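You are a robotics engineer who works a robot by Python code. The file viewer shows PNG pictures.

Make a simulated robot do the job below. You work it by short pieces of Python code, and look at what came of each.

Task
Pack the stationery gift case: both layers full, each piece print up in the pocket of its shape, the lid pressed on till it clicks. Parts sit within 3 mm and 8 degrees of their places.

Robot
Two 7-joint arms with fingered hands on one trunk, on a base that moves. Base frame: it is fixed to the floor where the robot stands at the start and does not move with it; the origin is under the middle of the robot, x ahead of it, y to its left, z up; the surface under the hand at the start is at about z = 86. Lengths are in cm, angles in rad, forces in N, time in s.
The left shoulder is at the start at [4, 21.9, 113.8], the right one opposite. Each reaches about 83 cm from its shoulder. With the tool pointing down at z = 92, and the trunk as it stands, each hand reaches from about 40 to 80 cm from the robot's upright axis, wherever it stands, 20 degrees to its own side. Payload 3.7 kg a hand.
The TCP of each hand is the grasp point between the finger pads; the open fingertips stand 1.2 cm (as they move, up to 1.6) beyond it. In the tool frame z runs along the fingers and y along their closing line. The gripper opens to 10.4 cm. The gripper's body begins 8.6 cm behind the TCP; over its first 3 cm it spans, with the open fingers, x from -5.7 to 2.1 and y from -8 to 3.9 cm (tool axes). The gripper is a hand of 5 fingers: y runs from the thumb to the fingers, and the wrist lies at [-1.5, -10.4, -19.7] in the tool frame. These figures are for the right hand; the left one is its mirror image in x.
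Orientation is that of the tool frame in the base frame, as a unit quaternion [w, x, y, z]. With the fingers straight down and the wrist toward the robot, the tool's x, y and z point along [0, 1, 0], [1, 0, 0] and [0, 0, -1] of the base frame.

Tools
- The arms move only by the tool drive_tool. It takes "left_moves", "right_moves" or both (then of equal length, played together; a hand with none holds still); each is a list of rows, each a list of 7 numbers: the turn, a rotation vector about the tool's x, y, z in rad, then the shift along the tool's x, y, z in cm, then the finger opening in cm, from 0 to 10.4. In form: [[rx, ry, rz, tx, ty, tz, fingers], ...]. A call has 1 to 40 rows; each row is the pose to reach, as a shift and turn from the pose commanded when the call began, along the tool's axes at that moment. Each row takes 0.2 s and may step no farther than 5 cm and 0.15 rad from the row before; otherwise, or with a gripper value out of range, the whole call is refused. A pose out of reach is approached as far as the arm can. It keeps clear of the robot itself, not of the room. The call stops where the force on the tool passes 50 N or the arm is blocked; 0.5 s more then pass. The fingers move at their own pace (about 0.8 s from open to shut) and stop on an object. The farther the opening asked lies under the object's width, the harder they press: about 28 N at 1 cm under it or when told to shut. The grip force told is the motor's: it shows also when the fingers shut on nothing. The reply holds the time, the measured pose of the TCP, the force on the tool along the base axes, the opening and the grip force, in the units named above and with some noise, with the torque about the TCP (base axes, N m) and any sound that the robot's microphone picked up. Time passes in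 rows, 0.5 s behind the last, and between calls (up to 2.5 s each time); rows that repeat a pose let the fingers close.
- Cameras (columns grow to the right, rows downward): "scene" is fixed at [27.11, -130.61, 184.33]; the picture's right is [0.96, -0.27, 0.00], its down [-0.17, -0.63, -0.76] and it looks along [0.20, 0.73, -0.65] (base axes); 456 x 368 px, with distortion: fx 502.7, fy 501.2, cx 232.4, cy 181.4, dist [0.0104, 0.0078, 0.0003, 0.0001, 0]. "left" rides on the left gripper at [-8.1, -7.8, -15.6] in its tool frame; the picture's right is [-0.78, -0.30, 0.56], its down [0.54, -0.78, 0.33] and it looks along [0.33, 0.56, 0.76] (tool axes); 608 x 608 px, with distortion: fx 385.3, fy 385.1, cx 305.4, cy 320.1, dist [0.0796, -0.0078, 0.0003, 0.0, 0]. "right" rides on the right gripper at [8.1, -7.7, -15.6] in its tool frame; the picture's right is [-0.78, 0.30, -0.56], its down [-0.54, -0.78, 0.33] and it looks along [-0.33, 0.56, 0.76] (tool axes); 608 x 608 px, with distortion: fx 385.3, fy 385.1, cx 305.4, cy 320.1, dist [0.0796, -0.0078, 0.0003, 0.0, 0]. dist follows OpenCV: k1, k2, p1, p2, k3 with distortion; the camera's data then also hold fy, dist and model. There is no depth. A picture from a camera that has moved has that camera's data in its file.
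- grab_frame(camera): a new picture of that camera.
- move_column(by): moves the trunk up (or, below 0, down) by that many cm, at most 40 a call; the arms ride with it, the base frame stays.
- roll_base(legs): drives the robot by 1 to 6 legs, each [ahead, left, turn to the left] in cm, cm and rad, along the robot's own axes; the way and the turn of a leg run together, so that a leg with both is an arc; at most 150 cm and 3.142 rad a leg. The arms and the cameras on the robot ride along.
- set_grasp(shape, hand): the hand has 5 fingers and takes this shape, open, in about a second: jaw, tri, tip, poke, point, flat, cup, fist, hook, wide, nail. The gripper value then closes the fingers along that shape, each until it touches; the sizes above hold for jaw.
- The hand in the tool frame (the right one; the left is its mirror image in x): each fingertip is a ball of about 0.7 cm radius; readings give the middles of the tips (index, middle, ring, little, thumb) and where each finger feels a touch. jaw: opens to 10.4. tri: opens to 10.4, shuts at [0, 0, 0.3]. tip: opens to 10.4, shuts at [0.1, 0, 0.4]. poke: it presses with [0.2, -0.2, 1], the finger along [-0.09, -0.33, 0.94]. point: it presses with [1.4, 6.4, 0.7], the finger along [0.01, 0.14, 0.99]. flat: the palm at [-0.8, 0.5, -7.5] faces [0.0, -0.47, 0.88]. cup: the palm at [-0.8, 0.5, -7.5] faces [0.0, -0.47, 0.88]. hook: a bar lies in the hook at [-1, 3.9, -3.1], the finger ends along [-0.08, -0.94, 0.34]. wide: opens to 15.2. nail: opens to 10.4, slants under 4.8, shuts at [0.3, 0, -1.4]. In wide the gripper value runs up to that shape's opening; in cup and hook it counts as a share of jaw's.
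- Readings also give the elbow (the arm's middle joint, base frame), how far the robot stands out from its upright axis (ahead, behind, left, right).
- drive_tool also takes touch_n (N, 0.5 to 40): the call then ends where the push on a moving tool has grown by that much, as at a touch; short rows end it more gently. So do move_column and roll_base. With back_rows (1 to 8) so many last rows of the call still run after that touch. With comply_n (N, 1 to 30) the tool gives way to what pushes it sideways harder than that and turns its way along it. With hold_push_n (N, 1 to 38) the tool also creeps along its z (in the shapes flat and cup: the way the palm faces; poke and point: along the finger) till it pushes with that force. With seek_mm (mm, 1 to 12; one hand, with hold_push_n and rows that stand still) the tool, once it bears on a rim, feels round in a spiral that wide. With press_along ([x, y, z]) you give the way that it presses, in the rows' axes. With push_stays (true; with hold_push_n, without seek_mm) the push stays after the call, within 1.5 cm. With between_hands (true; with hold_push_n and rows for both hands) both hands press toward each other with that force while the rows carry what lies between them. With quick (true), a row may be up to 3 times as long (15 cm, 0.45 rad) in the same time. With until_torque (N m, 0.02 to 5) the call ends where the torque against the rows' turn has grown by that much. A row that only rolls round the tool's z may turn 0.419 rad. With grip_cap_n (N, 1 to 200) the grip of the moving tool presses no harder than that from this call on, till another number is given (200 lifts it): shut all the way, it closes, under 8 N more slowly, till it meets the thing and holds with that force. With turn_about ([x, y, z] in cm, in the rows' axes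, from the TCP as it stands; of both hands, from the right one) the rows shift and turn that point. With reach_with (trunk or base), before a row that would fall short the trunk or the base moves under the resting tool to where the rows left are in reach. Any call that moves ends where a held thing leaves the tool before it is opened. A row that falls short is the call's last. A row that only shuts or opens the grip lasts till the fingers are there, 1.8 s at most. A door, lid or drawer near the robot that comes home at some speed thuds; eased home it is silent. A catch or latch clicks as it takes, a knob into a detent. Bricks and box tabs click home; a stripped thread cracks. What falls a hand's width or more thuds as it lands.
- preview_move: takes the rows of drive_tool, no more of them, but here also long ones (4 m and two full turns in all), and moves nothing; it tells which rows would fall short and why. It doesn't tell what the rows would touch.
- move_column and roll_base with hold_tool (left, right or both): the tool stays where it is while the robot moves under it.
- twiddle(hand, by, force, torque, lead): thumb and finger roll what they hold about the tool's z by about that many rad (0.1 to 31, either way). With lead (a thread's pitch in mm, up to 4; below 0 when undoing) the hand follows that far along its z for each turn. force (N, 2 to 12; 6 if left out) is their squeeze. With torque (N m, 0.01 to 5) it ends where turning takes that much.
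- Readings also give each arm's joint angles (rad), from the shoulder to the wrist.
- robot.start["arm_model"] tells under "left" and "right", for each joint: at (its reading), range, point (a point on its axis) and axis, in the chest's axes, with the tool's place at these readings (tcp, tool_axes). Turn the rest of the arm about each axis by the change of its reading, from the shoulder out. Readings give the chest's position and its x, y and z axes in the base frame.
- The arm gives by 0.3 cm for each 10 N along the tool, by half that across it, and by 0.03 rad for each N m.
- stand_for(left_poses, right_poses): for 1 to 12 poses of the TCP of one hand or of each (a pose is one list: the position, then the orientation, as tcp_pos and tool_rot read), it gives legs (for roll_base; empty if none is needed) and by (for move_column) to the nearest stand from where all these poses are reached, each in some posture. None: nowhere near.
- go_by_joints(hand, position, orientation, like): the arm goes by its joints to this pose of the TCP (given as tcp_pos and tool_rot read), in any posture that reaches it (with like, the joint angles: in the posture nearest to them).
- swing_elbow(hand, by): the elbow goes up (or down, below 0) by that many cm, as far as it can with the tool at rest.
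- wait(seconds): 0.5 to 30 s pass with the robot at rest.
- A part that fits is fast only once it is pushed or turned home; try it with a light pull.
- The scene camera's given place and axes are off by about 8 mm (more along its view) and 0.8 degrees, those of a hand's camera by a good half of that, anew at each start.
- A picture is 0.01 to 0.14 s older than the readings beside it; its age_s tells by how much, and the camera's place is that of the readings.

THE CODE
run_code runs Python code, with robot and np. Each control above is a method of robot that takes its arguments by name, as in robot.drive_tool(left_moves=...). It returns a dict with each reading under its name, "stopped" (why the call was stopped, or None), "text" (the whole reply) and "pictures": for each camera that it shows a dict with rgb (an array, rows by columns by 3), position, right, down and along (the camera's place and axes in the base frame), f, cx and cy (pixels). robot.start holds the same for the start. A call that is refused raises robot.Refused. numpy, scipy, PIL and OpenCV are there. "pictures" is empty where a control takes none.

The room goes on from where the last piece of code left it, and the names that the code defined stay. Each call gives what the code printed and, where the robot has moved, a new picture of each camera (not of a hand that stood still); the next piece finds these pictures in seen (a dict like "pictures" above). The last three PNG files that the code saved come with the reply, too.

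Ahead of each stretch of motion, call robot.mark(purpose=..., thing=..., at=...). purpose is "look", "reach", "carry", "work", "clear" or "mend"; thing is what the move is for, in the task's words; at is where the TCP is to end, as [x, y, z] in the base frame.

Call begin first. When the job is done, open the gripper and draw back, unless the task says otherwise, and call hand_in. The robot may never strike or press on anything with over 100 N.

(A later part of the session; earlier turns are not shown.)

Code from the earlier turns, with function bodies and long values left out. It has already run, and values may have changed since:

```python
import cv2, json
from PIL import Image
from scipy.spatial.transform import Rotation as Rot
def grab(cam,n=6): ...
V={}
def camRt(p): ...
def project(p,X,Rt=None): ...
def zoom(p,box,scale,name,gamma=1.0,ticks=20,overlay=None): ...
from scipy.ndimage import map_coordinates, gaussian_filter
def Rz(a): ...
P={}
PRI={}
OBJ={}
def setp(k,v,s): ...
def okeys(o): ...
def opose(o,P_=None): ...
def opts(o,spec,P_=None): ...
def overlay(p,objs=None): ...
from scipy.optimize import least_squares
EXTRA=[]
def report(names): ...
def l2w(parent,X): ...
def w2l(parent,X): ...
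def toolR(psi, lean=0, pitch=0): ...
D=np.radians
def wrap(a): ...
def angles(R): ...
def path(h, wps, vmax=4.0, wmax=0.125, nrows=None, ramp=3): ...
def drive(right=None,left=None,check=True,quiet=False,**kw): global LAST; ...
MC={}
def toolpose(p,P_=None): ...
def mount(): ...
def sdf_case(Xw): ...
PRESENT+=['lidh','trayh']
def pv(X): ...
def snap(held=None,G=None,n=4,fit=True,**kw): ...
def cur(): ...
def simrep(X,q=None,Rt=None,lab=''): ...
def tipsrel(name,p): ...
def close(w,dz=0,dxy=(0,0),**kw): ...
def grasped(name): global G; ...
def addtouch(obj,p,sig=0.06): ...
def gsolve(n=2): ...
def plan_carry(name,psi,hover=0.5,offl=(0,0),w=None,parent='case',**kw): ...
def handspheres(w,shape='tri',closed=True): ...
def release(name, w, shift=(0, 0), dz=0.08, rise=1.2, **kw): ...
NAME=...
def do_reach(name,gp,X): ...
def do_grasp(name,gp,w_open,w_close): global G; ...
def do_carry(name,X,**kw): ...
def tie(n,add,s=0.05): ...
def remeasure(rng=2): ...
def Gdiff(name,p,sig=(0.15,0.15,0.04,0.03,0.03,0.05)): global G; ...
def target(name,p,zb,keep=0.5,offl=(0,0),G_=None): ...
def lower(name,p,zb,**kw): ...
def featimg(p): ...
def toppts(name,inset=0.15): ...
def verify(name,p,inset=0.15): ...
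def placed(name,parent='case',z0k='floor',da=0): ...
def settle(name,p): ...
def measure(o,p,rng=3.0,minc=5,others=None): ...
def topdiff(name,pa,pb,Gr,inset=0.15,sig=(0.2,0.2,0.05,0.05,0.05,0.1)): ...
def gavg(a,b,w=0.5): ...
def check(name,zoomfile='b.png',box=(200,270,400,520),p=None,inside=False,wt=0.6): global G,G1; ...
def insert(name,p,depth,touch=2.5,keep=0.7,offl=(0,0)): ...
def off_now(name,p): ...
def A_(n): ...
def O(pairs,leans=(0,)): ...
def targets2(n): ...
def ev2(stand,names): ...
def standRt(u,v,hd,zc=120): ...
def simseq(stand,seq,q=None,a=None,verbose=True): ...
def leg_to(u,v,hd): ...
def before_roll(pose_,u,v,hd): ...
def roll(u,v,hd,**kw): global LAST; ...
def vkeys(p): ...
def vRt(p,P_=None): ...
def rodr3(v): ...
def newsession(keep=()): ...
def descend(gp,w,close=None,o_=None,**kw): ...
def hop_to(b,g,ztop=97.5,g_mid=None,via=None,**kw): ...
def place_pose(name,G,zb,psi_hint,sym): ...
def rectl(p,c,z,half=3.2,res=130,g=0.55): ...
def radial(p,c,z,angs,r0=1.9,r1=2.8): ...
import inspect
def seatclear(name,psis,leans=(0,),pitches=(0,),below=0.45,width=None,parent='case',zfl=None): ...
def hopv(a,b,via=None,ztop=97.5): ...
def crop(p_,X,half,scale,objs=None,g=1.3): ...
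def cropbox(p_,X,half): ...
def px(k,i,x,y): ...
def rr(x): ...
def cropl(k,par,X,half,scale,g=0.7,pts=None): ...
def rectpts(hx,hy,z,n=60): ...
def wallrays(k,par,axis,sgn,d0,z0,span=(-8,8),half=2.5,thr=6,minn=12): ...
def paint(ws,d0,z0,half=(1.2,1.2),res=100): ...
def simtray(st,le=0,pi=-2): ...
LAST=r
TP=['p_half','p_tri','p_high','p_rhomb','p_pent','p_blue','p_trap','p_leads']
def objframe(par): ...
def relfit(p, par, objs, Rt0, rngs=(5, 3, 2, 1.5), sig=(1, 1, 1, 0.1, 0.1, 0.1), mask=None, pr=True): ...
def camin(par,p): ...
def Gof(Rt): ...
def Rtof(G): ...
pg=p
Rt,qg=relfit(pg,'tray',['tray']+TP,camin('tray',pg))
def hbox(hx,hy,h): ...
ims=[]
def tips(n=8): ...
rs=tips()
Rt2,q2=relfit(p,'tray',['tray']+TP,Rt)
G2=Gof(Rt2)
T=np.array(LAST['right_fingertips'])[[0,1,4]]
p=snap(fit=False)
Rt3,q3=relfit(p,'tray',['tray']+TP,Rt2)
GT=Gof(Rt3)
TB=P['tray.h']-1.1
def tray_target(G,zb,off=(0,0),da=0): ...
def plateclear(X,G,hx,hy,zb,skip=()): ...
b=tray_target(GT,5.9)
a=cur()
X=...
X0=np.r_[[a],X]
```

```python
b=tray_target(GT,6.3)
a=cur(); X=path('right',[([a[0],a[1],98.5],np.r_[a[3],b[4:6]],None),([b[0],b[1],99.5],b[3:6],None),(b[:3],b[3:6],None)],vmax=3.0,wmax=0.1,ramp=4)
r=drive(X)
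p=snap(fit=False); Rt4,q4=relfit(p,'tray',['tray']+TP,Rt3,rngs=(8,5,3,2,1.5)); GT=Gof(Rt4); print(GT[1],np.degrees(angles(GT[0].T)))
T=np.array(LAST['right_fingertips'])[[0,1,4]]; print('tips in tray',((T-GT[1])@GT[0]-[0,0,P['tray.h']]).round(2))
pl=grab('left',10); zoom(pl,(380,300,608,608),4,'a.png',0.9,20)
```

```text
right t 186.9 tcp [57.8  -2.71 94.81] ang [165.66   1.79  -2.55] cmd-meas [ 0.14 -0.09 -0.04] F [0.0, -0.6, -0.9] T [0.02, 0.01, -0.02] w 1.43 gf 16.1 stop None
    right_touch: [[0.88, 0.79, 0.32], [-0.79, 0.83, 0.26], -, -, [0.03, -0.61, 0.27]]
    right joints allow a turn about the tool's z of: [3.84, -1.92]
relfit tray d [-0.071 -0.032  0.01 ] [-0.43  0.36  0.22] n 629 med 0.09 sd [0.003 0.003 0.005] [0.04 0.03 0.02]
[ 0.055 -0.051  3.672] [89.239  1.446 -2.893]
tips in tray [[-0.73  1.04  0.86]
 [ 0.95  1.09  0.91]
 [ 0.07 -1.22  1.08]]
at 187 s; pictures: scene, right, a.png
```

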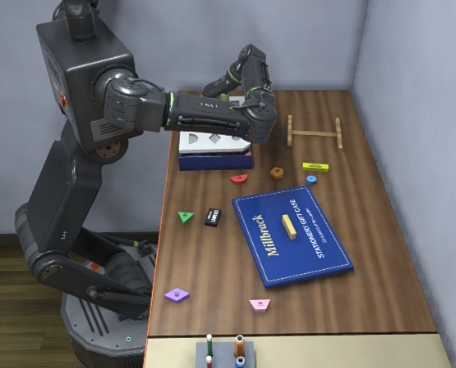

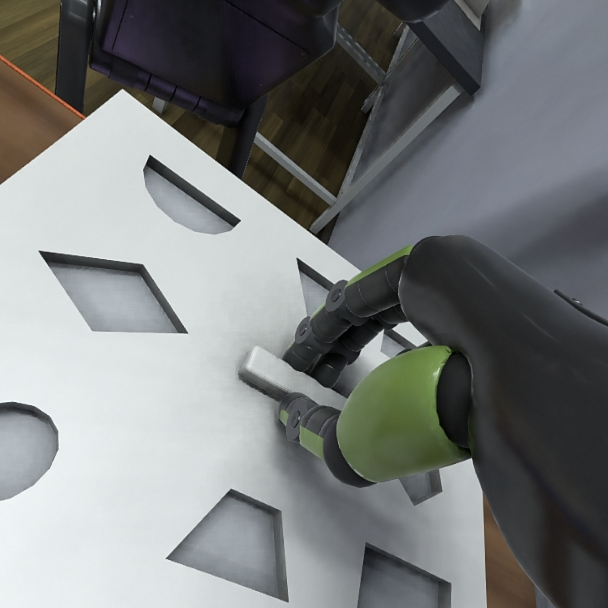

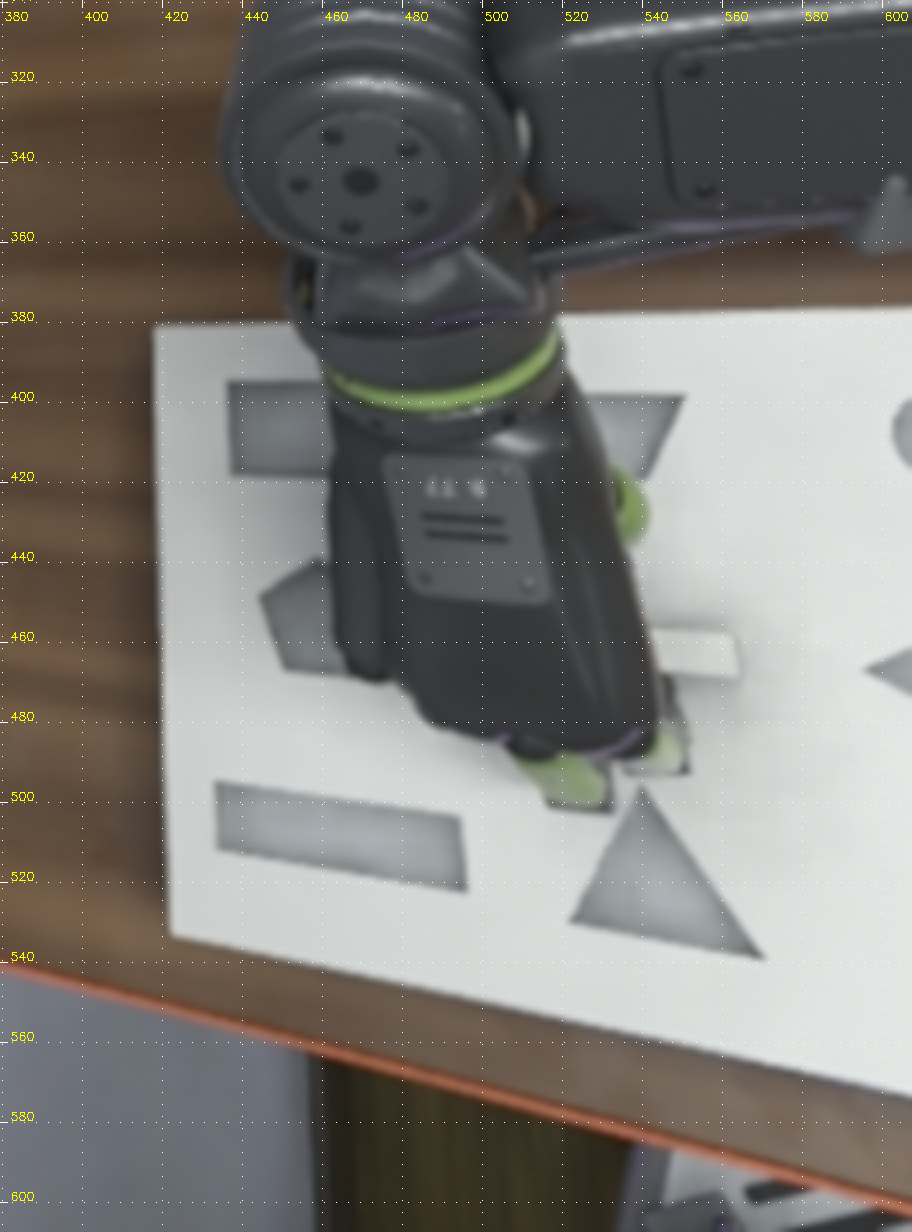

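```python
def regview(ref,p,mask,z=None,sr=0.003,st=0.08,hp=4):
    # pose of picture p from a fitted picture ref of the same camera, by the still parts of the room (taken to lie at height z)
    R0,t0=vRt(ref); Rn0,tn0=ref['nom']; Rn1,tn1=camRt(p); Ri=Rn1@Rn0.T@R0; ti=t0+(tn1-tn0)
    def ft(q):
        g=np.log(q['img']+8); return gaussian_filter(g,(0.8,0.8,0))-gaussian_filter(g,(hp,hp,0))
    Fa,Fb=ft(ref),ft(p); vv,uu=np.nonzero(mask); gm=np.sqrt((np.gradient(Fa,axis=0)**2+np.gradient(Fa,axis=1)**2).sum(-1))[vv,uu]; k=gm>np.percentile(gm,60); vv,uu=vv[k],uu[k]
    K=np.array([[ref['f'],0,ref['cx']],[0,ref['fy'],ref['cy']],[0,0,1]]); n=cv2.undistortPoints(np.c_[uu,vv].astype(np.float64)[:,None],K,np.array(ref['dist']))[:,0]
    d=np.c_[n,np.ones(len(n))]@R0.T; X=t0+d*(((z or P['zt'])-t0[2])/d[:,2])[:,None]; A=Fa[vv,uu]
    cam=lambda x:(Ri@Rot.from_rotvec(x[:3]).as_matrix(),ti+x[3:6])
    def f(x):
        u=project(p,X,cam(x)); B=np.stack([map_coordinates(Fb[...,c],[u[:,1],u[:,0]],order=1) for c in range(3)],1); return np.r_[((B-A)/0.01).ravel()*0.2,x/np.r_[[sr]*3,[st]*3]]
    s=least_squares(f,np.zeros(6),x_scale=np.r_[[.002]*3,[.1]*3],loss='soft_l1',f_scale=0.4); c=l2w('case',[[0,0,5]])
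    print('regview',s.x.round(4),'shift px at case',(project(p,c,cam(s.x))-project(ref,c,(R0,t0))).round(2),'rms %.3f'%(np.sqrt(np.mean(s.fun[:-6]**2))*0.05))
    return cam(s.x)
def mpoly(polys,shape=(608,608)):
    m=np.zeros(shape,np.uint8)
    for q in polys: cv2.fillPoly(m,[np.array(q,np.int32)],1)
    return m>0
MREG=mpoly([[(318,150),(425,120),(420,200),(408,340),(404,528),(420,540),(606,582),(606,604),(540,590),(380,556),(380,500),(345,470),(318,440)]])
def abspose(par,objs,p,Rtc,R0,t0,sig,mask,rngs=(3,2,1.5)):
    # the object's pose in the room from a picture with known camera pose; start and prior R0,t0
    Rt0=(R0.T@Rtc[0],R0.T@(Rtc[1]-t0)); Rt_,q=relfit(p,par,objs,Rt0,rngs=rngs,sig=sig,mask=mask); R=Rtc[0]@Rt_[0].T; return (R,Rtc[1]-R@Rt_[1]),q
def show(lab,Rt_,a0=np.pi/2,zb=None):
    R,t=Rt_; zb=TB if zb is None else zb; l=w2l('case',t+R@[0,0,zb]); Rl=Rz(P['case.a']).T@R; da=wrap(np.arctan2(Rl[1,0],Rl[0,0])-a0)
    print('%-8s'%lab,'case xy',l[:2].round(3),'bottom %.2f'%l[2],'yaw %.2f'%np.degrees(da),'tilt',np.degrees(Rl[:2,2]).round(2)); return np.r_[l,da,Rl[:2,2]]
def byarm(G,p):
    tp,TR=toolpose(p); return TR@G[0],tp+TR@G[1]
TA=byarm(GT,p); show('arm',TA)
Rtl=regview(V['l3'],pl,MREG)
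MARM=mpoly([[(428,250),(608,250),(608,370),(524,372),(536,412),(546,420),(546,450),(570,452),(570,474),(556,474),(556,497),(536,507),(512,505),(500,490),(480,486),(458,468),(456,405),(446,378),(428,345)]])
TL,ql=abspose('tray',['tray']+TP,pl,Rtl,*TA,(1,1,0.06,0.002,0.002,0.05),MARM); show('left',TL)
TL2,_=abspose('tray',TP,pl,Rtl,*TA,(1,1,0.06,0.002,0.002,0.05),MARM); show('left pk',TL2)
zoom(ql,(380,340,608,608),4,'a.png',0.9,0,overlay(ql,['tray']+TP))
ps=grab('scene',16); zoom(ps,(165,115,275,180),11,'b.png',0.9,0,[(project(ps,rectpts(14.5,10.5,P['tray.h'],30)@TA[0].T+TA[1],vRt(V['scene0'])),(255,0,255)),(project(ps,l2w('case',rectpts(10.9,14.9,5.15,30)),vRt(V['scene0'])),(0,255,0))])
```

```text
arm      case xy [-0.114  0.128] bottom 6.37 yaw 0.15 tilt [-0.42  0.39]
regview [ 0.001 -0.     0.001  0.     0.019 -0.043] shift px at case [[ 0.03 -0.5 ]] rms 0.011
Traceback (most recent call last):
  File "code121", line 11, in relfit
    q['nom']=cam(d); q['Rt']=q['nom']; ms=[m for m in(measure(OBJ[n],q,rng) for n in objs) if m is not None]
                                                     ^^^^^^^^^^^^^^^^^^^^^^^^^^^^^^^^^^^^^
  File "code121", line 11, in <genexpr>
    q['nom']=cam(d); q['Rt']=q['nom']; ms=[m for m in(measure(OBJ[n],q,rng) for n in objs) if m is not None]
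                                                      ~~~~~~~^^^^^^^^^^^^^^
  File "code54", line 12, in measure
    if o['name']!='rim': return _measure(o,p,rng,minc,others)
                                ~~~~~~~~^^^^^^^^^^^^^^^^^^^^^
  File "code7", line 59, in measure
    prof=prof+np.stack([map_coordinates(p['sm'][...,c],[q[...,1],q[...,0]],order=1,mode='nearest') for c in range(3)],-1)/3
                                        ~^^^^^^
KeyError: 'sm'
at 187 s; pictures: none, as the robot has not moved
```

```python
def grabl(n=10):
    q=grab('left',n); q['sm']=gaussian_filter(q['img'],(0.6,0.6,0)); return q
pl['sm']=gaussian_filter(pl['img'],(0.6,0.6,0))
TL,ql=abspose('tray',['tray']+TP,pl,Rtl,*TA,(1,1,0.06,0.002,0.002,0.05),MARM); show('left',TL)
TL2,_=abspose('tray',TP,pl,Rtl,*TA,(1,1,0.06,0.002,0.002,0.05),MARM); show('left pk',TL2)
TL3,_=abspose('tray',['tray']+TP,pl,Rtl,*TA,(1,1,0.005,0.0005,0.0005,0.05),MARM); show('left z fix',TL3)
print(w2l('case',Rtl[1]))
zoom(ql,(380,340,608,608),4,'a.png',0.9,0,overlay(ql,['tray']+TP))
ps=grab('scene',16); zoom(ps,(165,115,275,180),11,'b.png',0.9,0,[(project(ps,rectpts(14.5,10.5,P['tray.h'],30)@TA[0].T+TA[1],vRt(V['scene0'])),(255,0,255)),(project(ps,l2w('case',rectpts(10.9,14.9,5.15,30)),vRt(V['scene0'])),(0,255,0))])
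```

```text
relfit tray d [-0.052 -0.069  0.005] [-0.01  0.01  0.14] n 215 med 0.15 sd [0.016 0.01  0.045] [0.11 0.11 0.07]
left     case xy [-0.046  0.077] bottom 6.37 yaw 0.29 tilt [-0.43  0.4 ]
relfit tray d [-0.053 -0.063 -0.02 ] [0.   0.03 0.14] n 152 med 0.14 sd [0.017 0.012 0.051] [0.11 0.11 0.08]
left pk  case xy [-0.051  0.076] bottom 6.35 yaw 0.30 tilt [-0.42  0.42]
relfit tray d [-0.051 -0.068  0.   ] [-0.    0.    0.14] n 215 med 0.15 sd [0.013 0.01  0.005] [0.03 0.03 0.07]
left z fix case xy [-0.046  0.078] bottom 6.37 yaw 0.29 tilt [-0.42  0.39]
[-3.104 -6.057 67.641]
at 187 s; pictures: a.png, b.png
```

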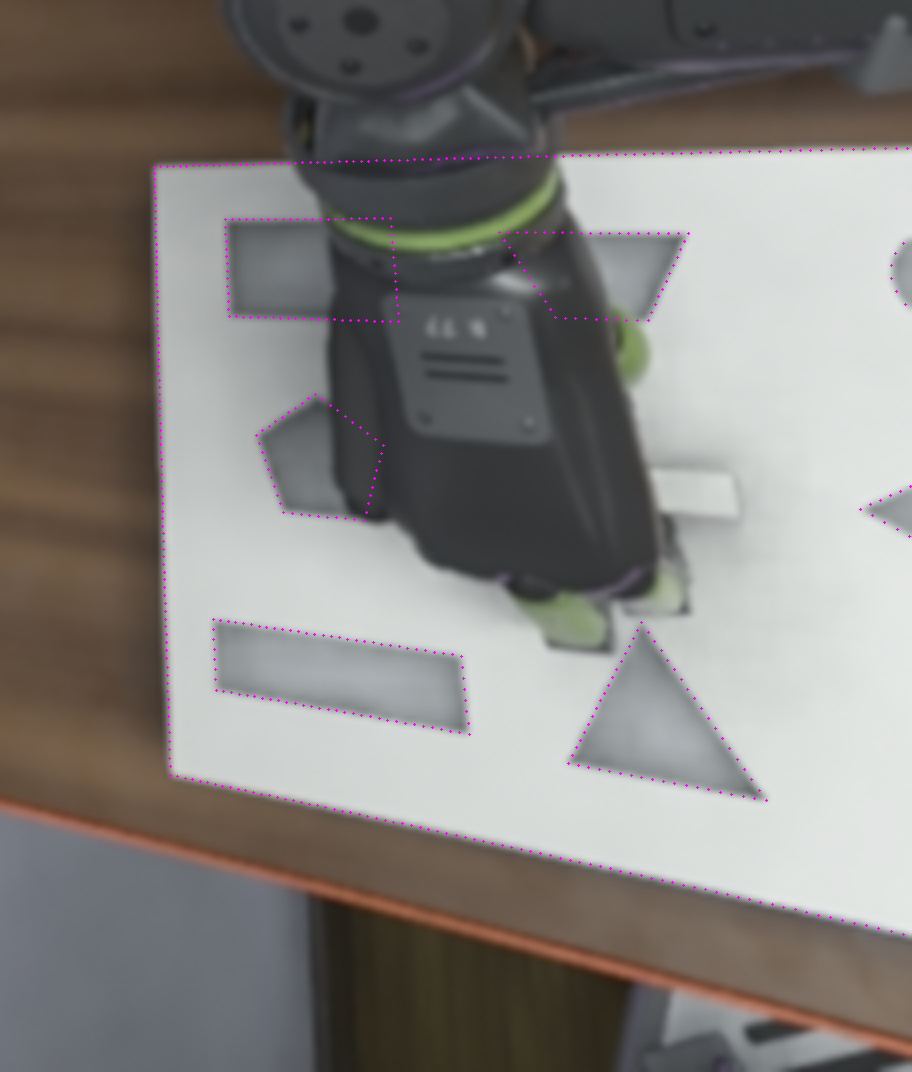

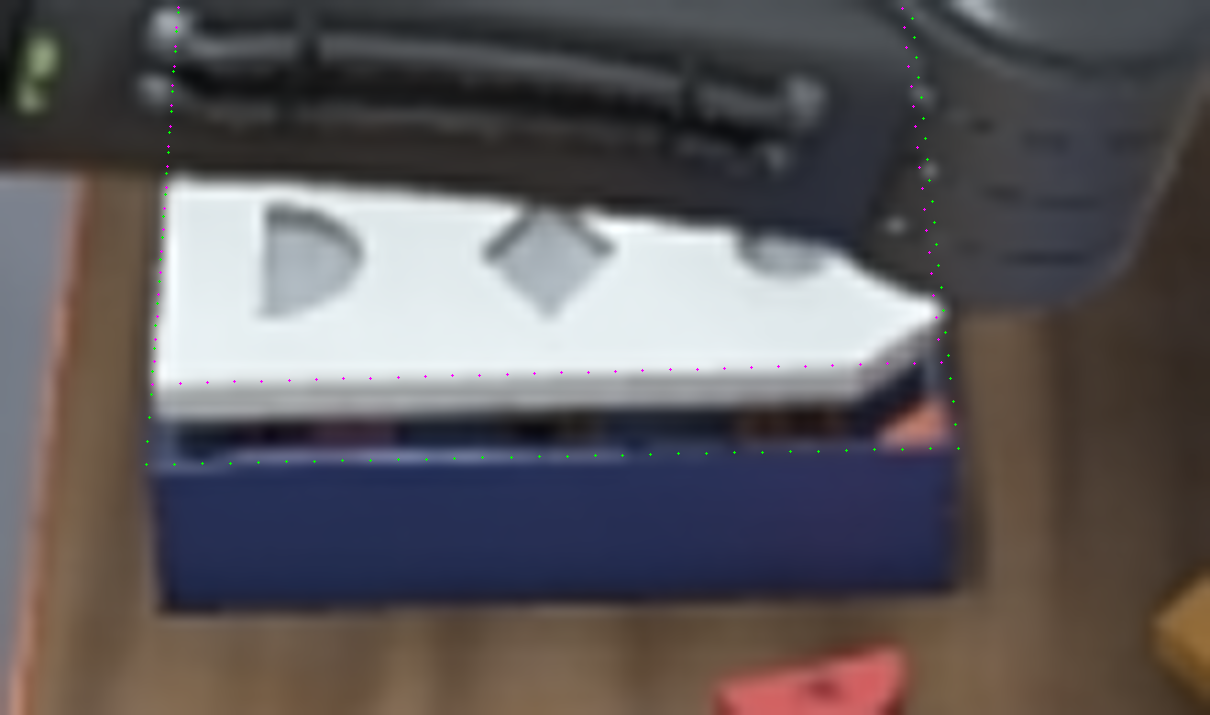

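```python
def blend(A,B,w):
    return A[0]@Rot.from_rotvec(w*Rot.from_matrix(A[0].T@B[0]).as_rotvec()).as_matrix(),A[1]*(1-w)+B[1]*w
def next_cmd(T_,G,zb,keep=0.6,off=(0,0),da=0,a0=np.pi/2,zb0=None,tilt=(0,0)):
    # commanded pose that brings the held plate from its measured pose T_ to its place, keeping part of the arm's present tracking error
    zb0=TB if zb0 is None else zb0
    Rt_=T_[0]@G[0].T; tp=T_[1]-Rt_@G[1]; a=cur(); an_m=angles(Rt_); e=np.r_[a[:3]-tp,wrap(a[3:6]-an_m)]
    Rp=Rz(P['case.a'])@Rot.from_rotvec([-tilt[1],tilt[0],0]).as_matrix()@Rz(a0+da); Rn=Rp@G[0].T; an=angles(Rn); an[0]=a[3]+wrap(an[0]-a[3])
    b=np.r_[l2w('case',[off[0],off[1],zb])-Rp@[0,0,zb0]-Rn@G[1],an]+keep*e
    print('cmd-actual',e[:3].round(3),np.degrees(e[3:]).round(2),'step',(b[:3]-a[:3]).round(3),np.degrees(b[3:]-a[3:6]).round(2)); return b
def look_tray():
    global GT,RtT,p,pl,ql
    p=snap(fit=False); RtT,q=relfit(p,'tray',['tray']+TP,RtT,rngs=(6,3,2,1.5)); GT=Gof(RtT)
    T=np.array(LAST['right_fingertips'])[[0,1,4]]; print('tips in tray',((T-GT[1])@GT[0]-[0,0,P['tray.h']]).round(2).tolist())
    TA=byarm(GT,p); show('arm',TA); pl=grabl(); Rtl=regview(V['l3'],pl,MREG)
    TL,ql=abspose('tray',['tray']+TP,pl,Rtl,*TA,(1,1,0.06,0.002,0.002,0.05),MARM); show('left',TL)
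    zoom(ql,(380,340,608,608),4,'a.png',0.7,0); return blend(TL,TA,0.2)
RtT=Rt4; TT=blend(TL,TA,0.2)
b=next_cmd(TT,GT,5.5,keep=0.6)
r=drive(path('right',[(b[:3],b[3:6],None)],nrows=4,ramp=1),check=False,touch_n=3)
TT=look_tray()
```

```text
cmd-actual [ 0.044 -0.166 -0.061] [-0.05 -0.04  0.  ] step [ 0.033 -0.052 -0.846] [-0.23 -0.38 -0.43]
right t 188.1 tcp [58.02 -2.76 93.96] ang [165.65   1.31  -2.61] cmd-meas [-0.05 -0.09 -0.03] F [0.9, 0.9, -1.4] T [0.02, -0.02, 0.0] w 1.44 gf 16.2 stop None
    right_touch: [[0.87, 0.78, 0.24], [-0.75, 0.8, 0.27], -, -, [0.03, -0.59, 0.18]]
    right joints allow a turn about the tool's z of: [3.84, -1.92]
relfit tray d [-0.052  0.01   0.011] [0.4  0.74 0.75] n 618 med 0.09 sd [0.003 0.003 0.005] [0.04 0.03 0.02]
tips in tray [[-0.7, 1.16, 0.95], [0.97, 1.09, 0.91], [0.06, -1.21, 1.08]]
arm      case xy [-0.124 -0.108] bottom 5.46 yaw 0.80 tilt [0.13 0.66]
regview [ 0.001 -0.     0.001  0.014  0.002 -0.032] shift px at case [[ 0.09 -0.46]] rms 0.011
relfit tray d [ 0.132 -0.122  0.06 ] [-0.02 -0.03  0.15] n 207 med 0.14 sd [0.016 0.011 0.046] [0.11 0.11 0.07]
left     case xy [-0.004  0.026] bottom 5.52 yaw 0.95 tilt [0.12 0.63]
at 188 s; pictures: scene, right, a.png
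```

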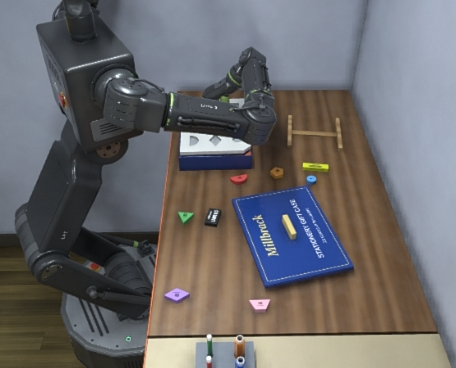

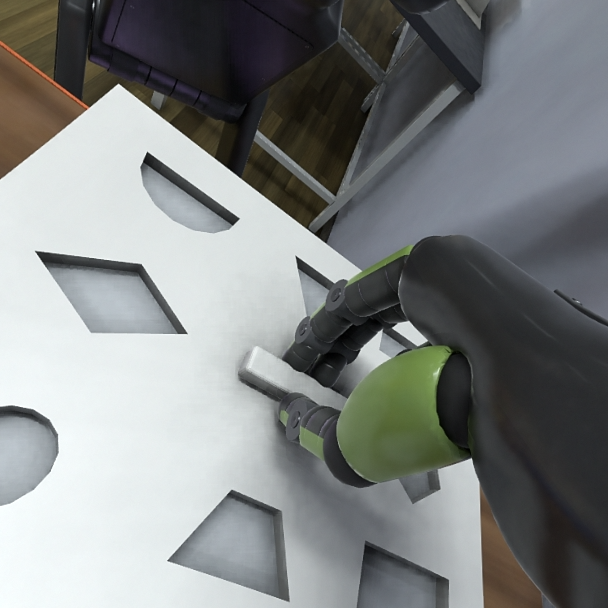

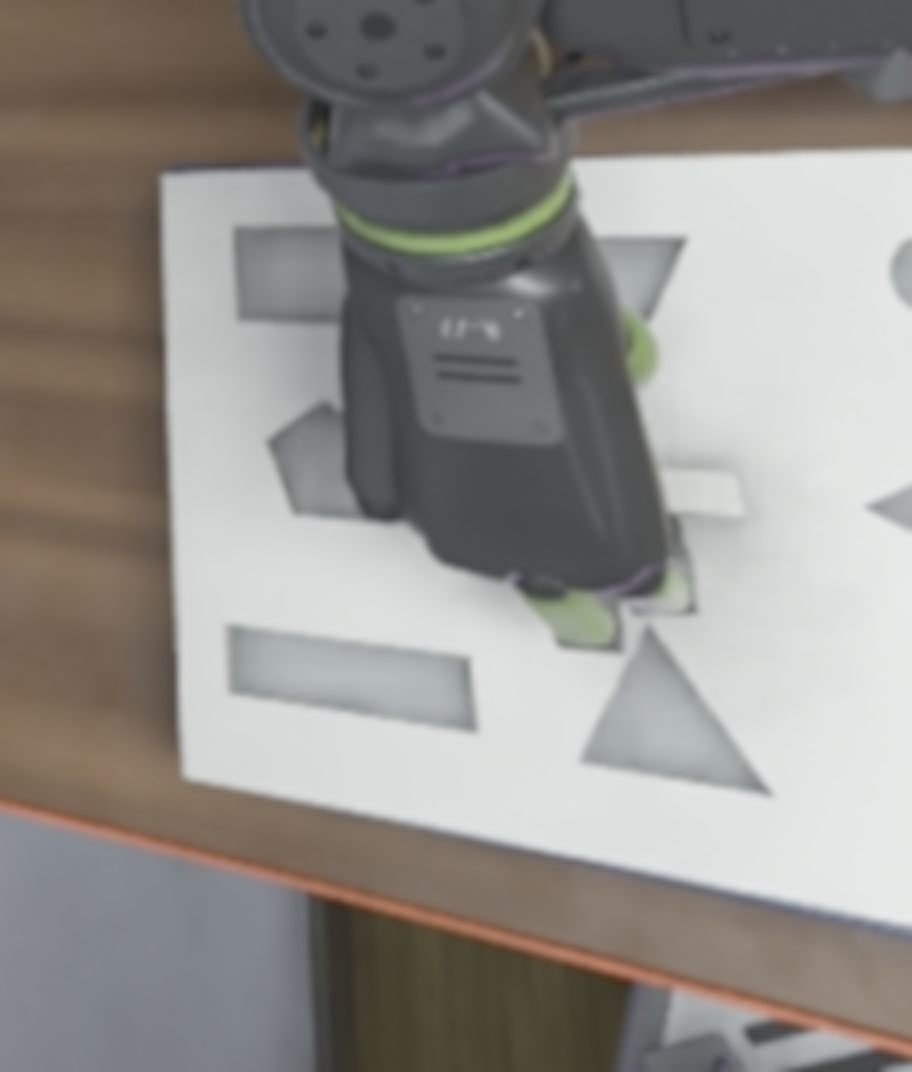

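```python
TT=blend(abspose('tray',['tray']+TP,pl,regview(V['l3'],pl,MREG),*byarm(GT,p),(1,1,0.06,0.002,0.002,0.05),MARM)[0],byarm(GT,p),0.05); show('use',TT)
b=next_cmd(TT,GT,5.45,keep=0.7); a=cur()
X=np.array([np.r_[(a[:6]+b)/2,a[6]]]+[np.r_[b-[0,0,z,0,0,0],a[6]] for z in(0,0.08,0.25,0.45,0.65,0.85)])
r=drive(X,check=False,touch_n=2.5)
TT=look_tray()
```

```text
regview [ 0.001 -0.     0.001  0.014  0.002 -0.032] shift px at case [[ 0.09 -0.46]] rms 0.011
relfit tray d [ 0.132 -0.122  0.06 ] [-0.02 -0.03  0.15] n 207 med 0.14 sd [0.016 0.011 0.046] [0.11 0.11 0.07]
use      case xy [-0.01   0.019] bottom 5.52 yaw 0.94 tilt [0.12 0.63]
cmd-actual [ 0.035 -0.152 -0.046] [-0.22  0.09 -0.27] step [-0.013 -0.001 -0.053] [-0.88 -0.66  0.19]
right t 189.9 tcp [57.95 -2.81 92.96] ang [164.82   0.94  -2.74] cmd-meas [ 0.01 -0.04  0.06] F [-0.1, -0.1, -0.3] T [-0.01, -0.02, -0.02] w 1.44 gf 15.7 stop None
    right_touch: [[0.92, 0.82, 0.23], [-0.81, 0.8, 0.3], -, -, [0.12, -0.58, 0.18]]
    right joints allow a turn about the tool's z of: [3.84, -1.92]
relfit tray d [ 0.001  0.013 -0.004] [0.32 0.01 0.09] n 619 med 0.10 sd [0.003 0.003 0.005] [0.04 0.03 0.02]
tips in tray [[-0.7, 1.17, 0.95], [0.97, 1.09, 0.91], [0.06, -1.2, 1.09]]
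arm      case xy [-0.061  0.041] bottom 4.50 yaw -0.01 tilt [0.54 0.15]
regview [ 0.001 -0.     0.001  0.012  0.002 -0.038] shift px at case [[ 0.11 -0.42]] rms 0.010
relfit tray d [ 0.036 -0.015  0.062] [-0.   -0.03  0.19] n 200 med 0.14 sd [0.017 0.011 0.048] [0.11 0.11 0.07]
left     case xy [-0.046  0.076] bottom 4.56 yaw 0.18 tilt [0.54 0.12]
at 190 s; pictures: scene, right, a.png
```

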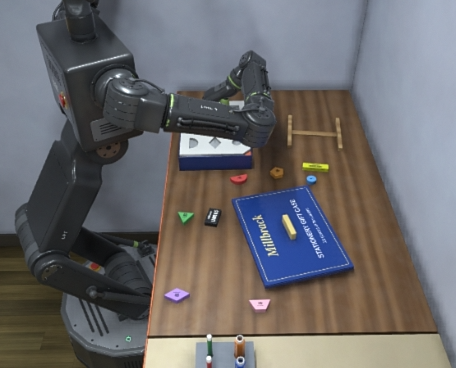

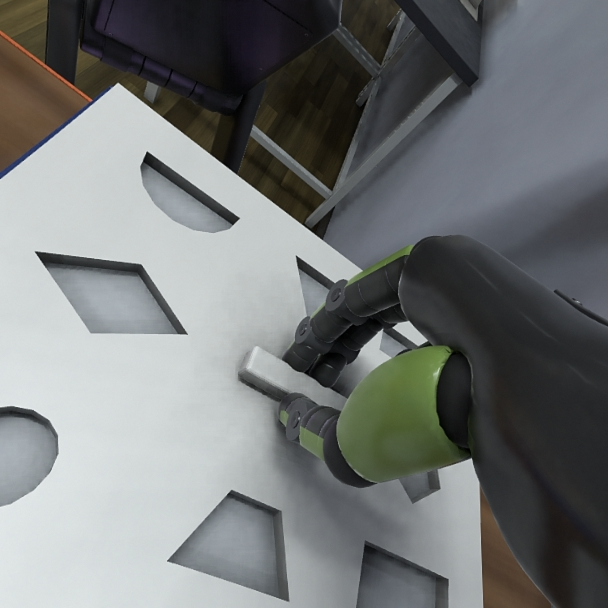

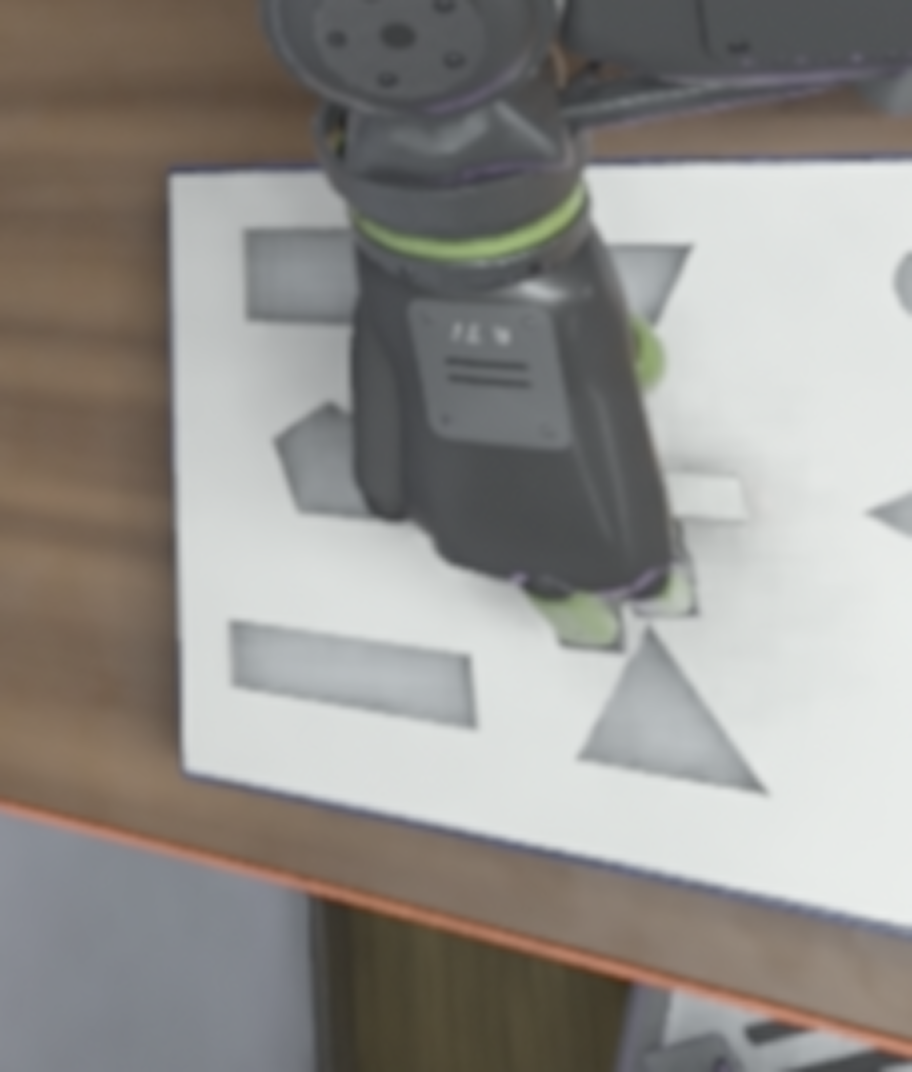

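```python
b=next_cmd(TT,GT,4.5,keep=1.0,off=(0,0.02),da=D(0.1)); a=cur()
X=np.array([np.r_[b-[0,0,z,0,0,0],a[6]] for z in(0.2,0.6,1.0,1.35,1.6,1.8,1.95)])
r=drive(X,check=False,touch_n=4.5)
TT=look_tray()
```

```text
cmd-actual [ 0.041 -0.185  0.014] [-0.21 -0.06  0.03] step [ 0.014 -0.059 -0.05 ] [-0.05 -0.14  0.54]
right t 191.7 tcp [57.89 -2.9  90.99] ang [164.81   0.71  -2.28] cmd-meas [ 0.08 -0.01  0.03] F [0.4, 1.9, 2.4] T [0.01, 0.03, 0.01] w 1.47 gf 16.0 stop None
    right_touch: [[0.95, 0.8, 0.19], [-0.83, 0.87, 0.18], -, -, [0.19, -0.6, 0.16]]
    right joints allow a turn about the tool's z of: [3.84, -1.92]
relfit tray d [-0.019 -0.008  0.031] [-0.04 -0.25 -0.38] n 625 med 0.09 sd [0.003 0.003 0.005] [0.04 0.03 0.02]
tips in tray [[-0.67, 1.17, 0.92], [0.99, 1.1, 0.87], [-0.05, -1.23, 1.04]]
arm      case xy [-0.031 -0.201] bottom 2.82 yaw -0.13 tilt [ 0.08 -0.1 ]
regview [ 0.001 -0.     0.001  0.012  0.001 -0.045] shift px at case [[ 0.09 -0.52]] rms 0.010
relfit tray d [ 0.139 -0.067 -0.003] [-0.    0.   -0.02] n 189 med 0.14 sd [0.017 0.011 0.049] [0.11 0.11 0.08]
left     case xy [ 0.037 -0.063] bottom 2.82 yaw -0.15 tilt [ 0.08 -0.1 ]
at 192 s; pictures: scene, right, a.png
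```

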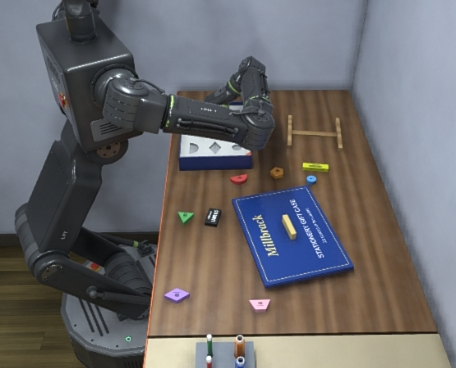

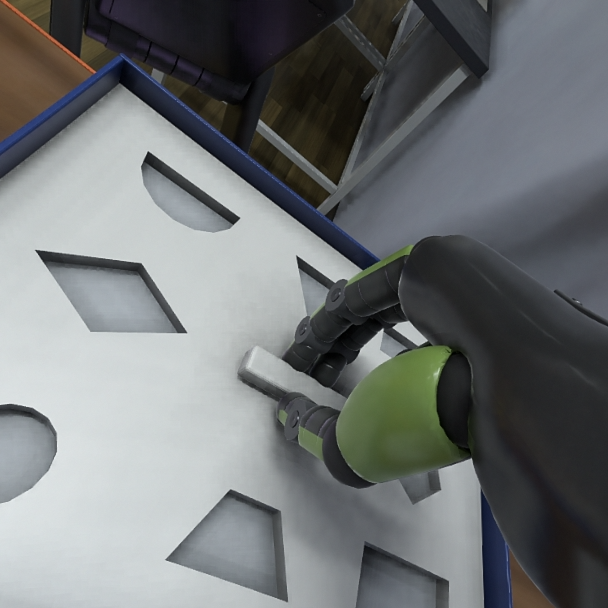

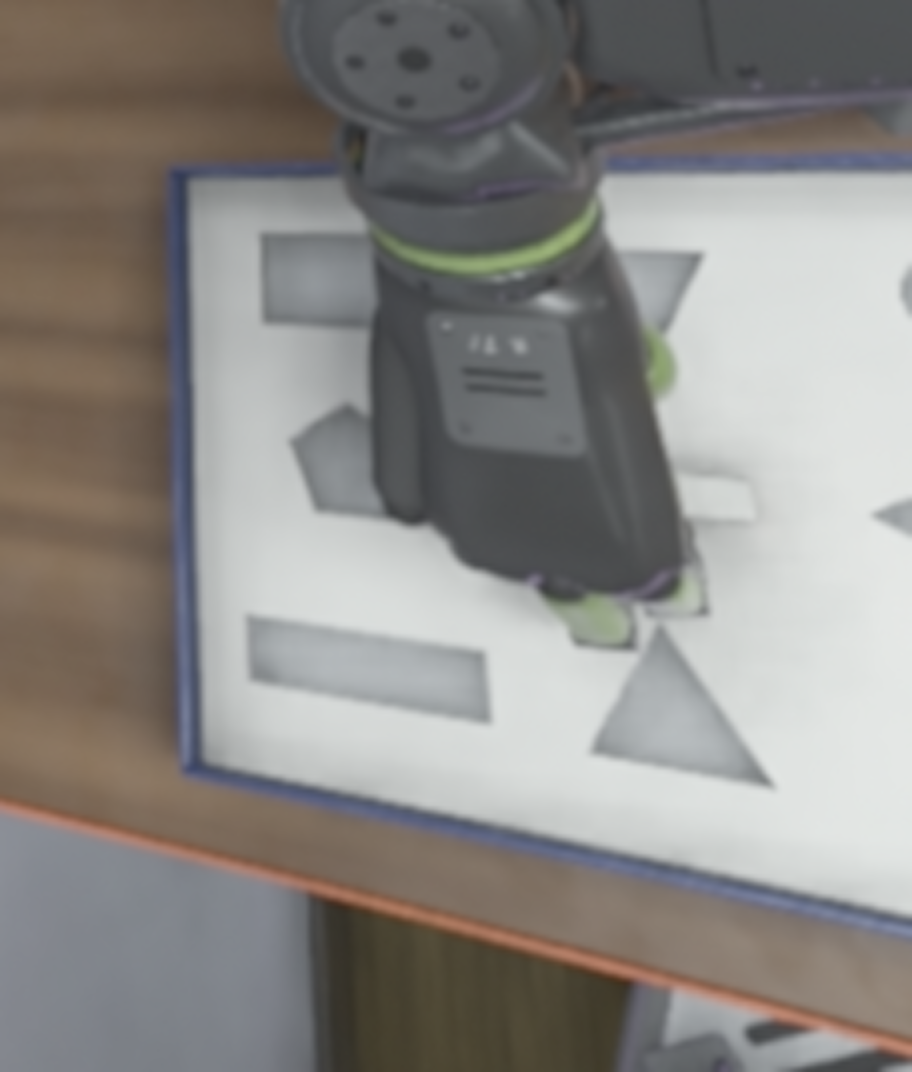

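```python
a=cur(); robot.mark(purpose='clear',thing=NAME['tray'],at=(a[:3]+[0,0,2.5]).tolist())
b=a.copy(); b[2]+=0.12; b[6]=3.0
r=drive(np.array([b,b,b+[0,0,0.8,0,0,0,0],b+[0,0,2.5,0,0,0,0]]),check=False,grip_cap_n=10)
print([[k for k in keys if k.startswith(('tray','case','rim','floor','ins','lid'))] for keys,fn in EXTRA if any(k.startswith(('tray','floor','lid')) for k in keys)])
# old pictures keep the tray where it lay
for s in('.x','.y','.a','.h'): P['tray0'+s]=P['tray'+s]; PRI['tray0'+s]=PRI['tray'+s]
for n in ['tray','trayh']+TP:
    old=OBJ[n]; new=dict(old)
    if n=='tray': old['name']='tray0'; OBJ['tray0']=old
    else: old['parent']='tray0'
    if old['hk']=='tray.h': old['hk']='tray0.h'
    if old.get('z0k')=='tray.h': old['z0k']='tray0.h'
    OBJ[n]=new
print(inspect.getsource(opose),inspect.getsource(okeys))
c=l2w('case',[0.03,-0.06,0]); setp('tray.x',c[0],0.3); setp('tray.y',c[1],0.3); setp('tray.a',P['case.a']+np.pi/2-D(0.15),0.01); setp('tray.h',3.92,0.1); setp('tfloor',3.15,0.1)
for n in list(PRESENT):
    if n.endswith('@'): PRESENT.remove(n)
OBJ['tray']['skip']=True; TB=None
p=snap(rngs=(4,3,2,1.5),extra_free=('tray.x','tray.y','tray.a','tray.h')); report(['tray','case']); print(w2l('case',[P['tray.x'],P['tray.y'],0]),np.degrees(P['tray.a']-P['case.a']))
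zoom(p,(0,0,608,608),2,'a.png',1.0,0,overlay(p,['tray','trayh','case']+TP))
```

```text
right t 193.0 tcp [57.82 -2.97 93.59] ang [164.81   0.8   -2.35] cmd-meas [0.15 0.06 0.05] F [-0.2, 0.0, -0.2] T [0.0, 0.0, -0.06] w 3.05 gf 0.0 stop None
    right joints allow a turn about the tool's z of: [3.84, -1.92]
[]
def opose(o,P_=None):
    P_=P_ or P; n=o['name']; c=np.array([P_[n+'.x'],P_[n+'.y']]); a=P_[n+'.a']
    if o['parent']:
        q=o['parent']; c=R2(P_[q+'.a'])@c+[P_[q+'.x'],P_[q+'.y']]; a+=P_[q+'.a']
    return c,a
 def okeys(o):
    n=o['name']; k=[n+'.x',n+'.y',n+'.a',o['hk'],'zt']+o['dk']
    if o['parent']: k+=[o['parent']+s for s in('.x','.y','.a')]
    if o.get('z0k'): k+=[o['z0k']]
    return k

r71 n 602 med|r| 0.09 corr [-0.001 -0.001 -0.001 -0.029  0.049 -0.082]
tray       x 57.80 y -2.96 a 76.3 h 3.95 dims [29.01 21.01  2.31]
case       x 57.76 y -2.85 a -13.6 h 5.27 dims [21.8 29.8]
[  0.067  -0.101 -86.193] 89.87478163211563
at 193 s; pictures: scene, right, a.png
```

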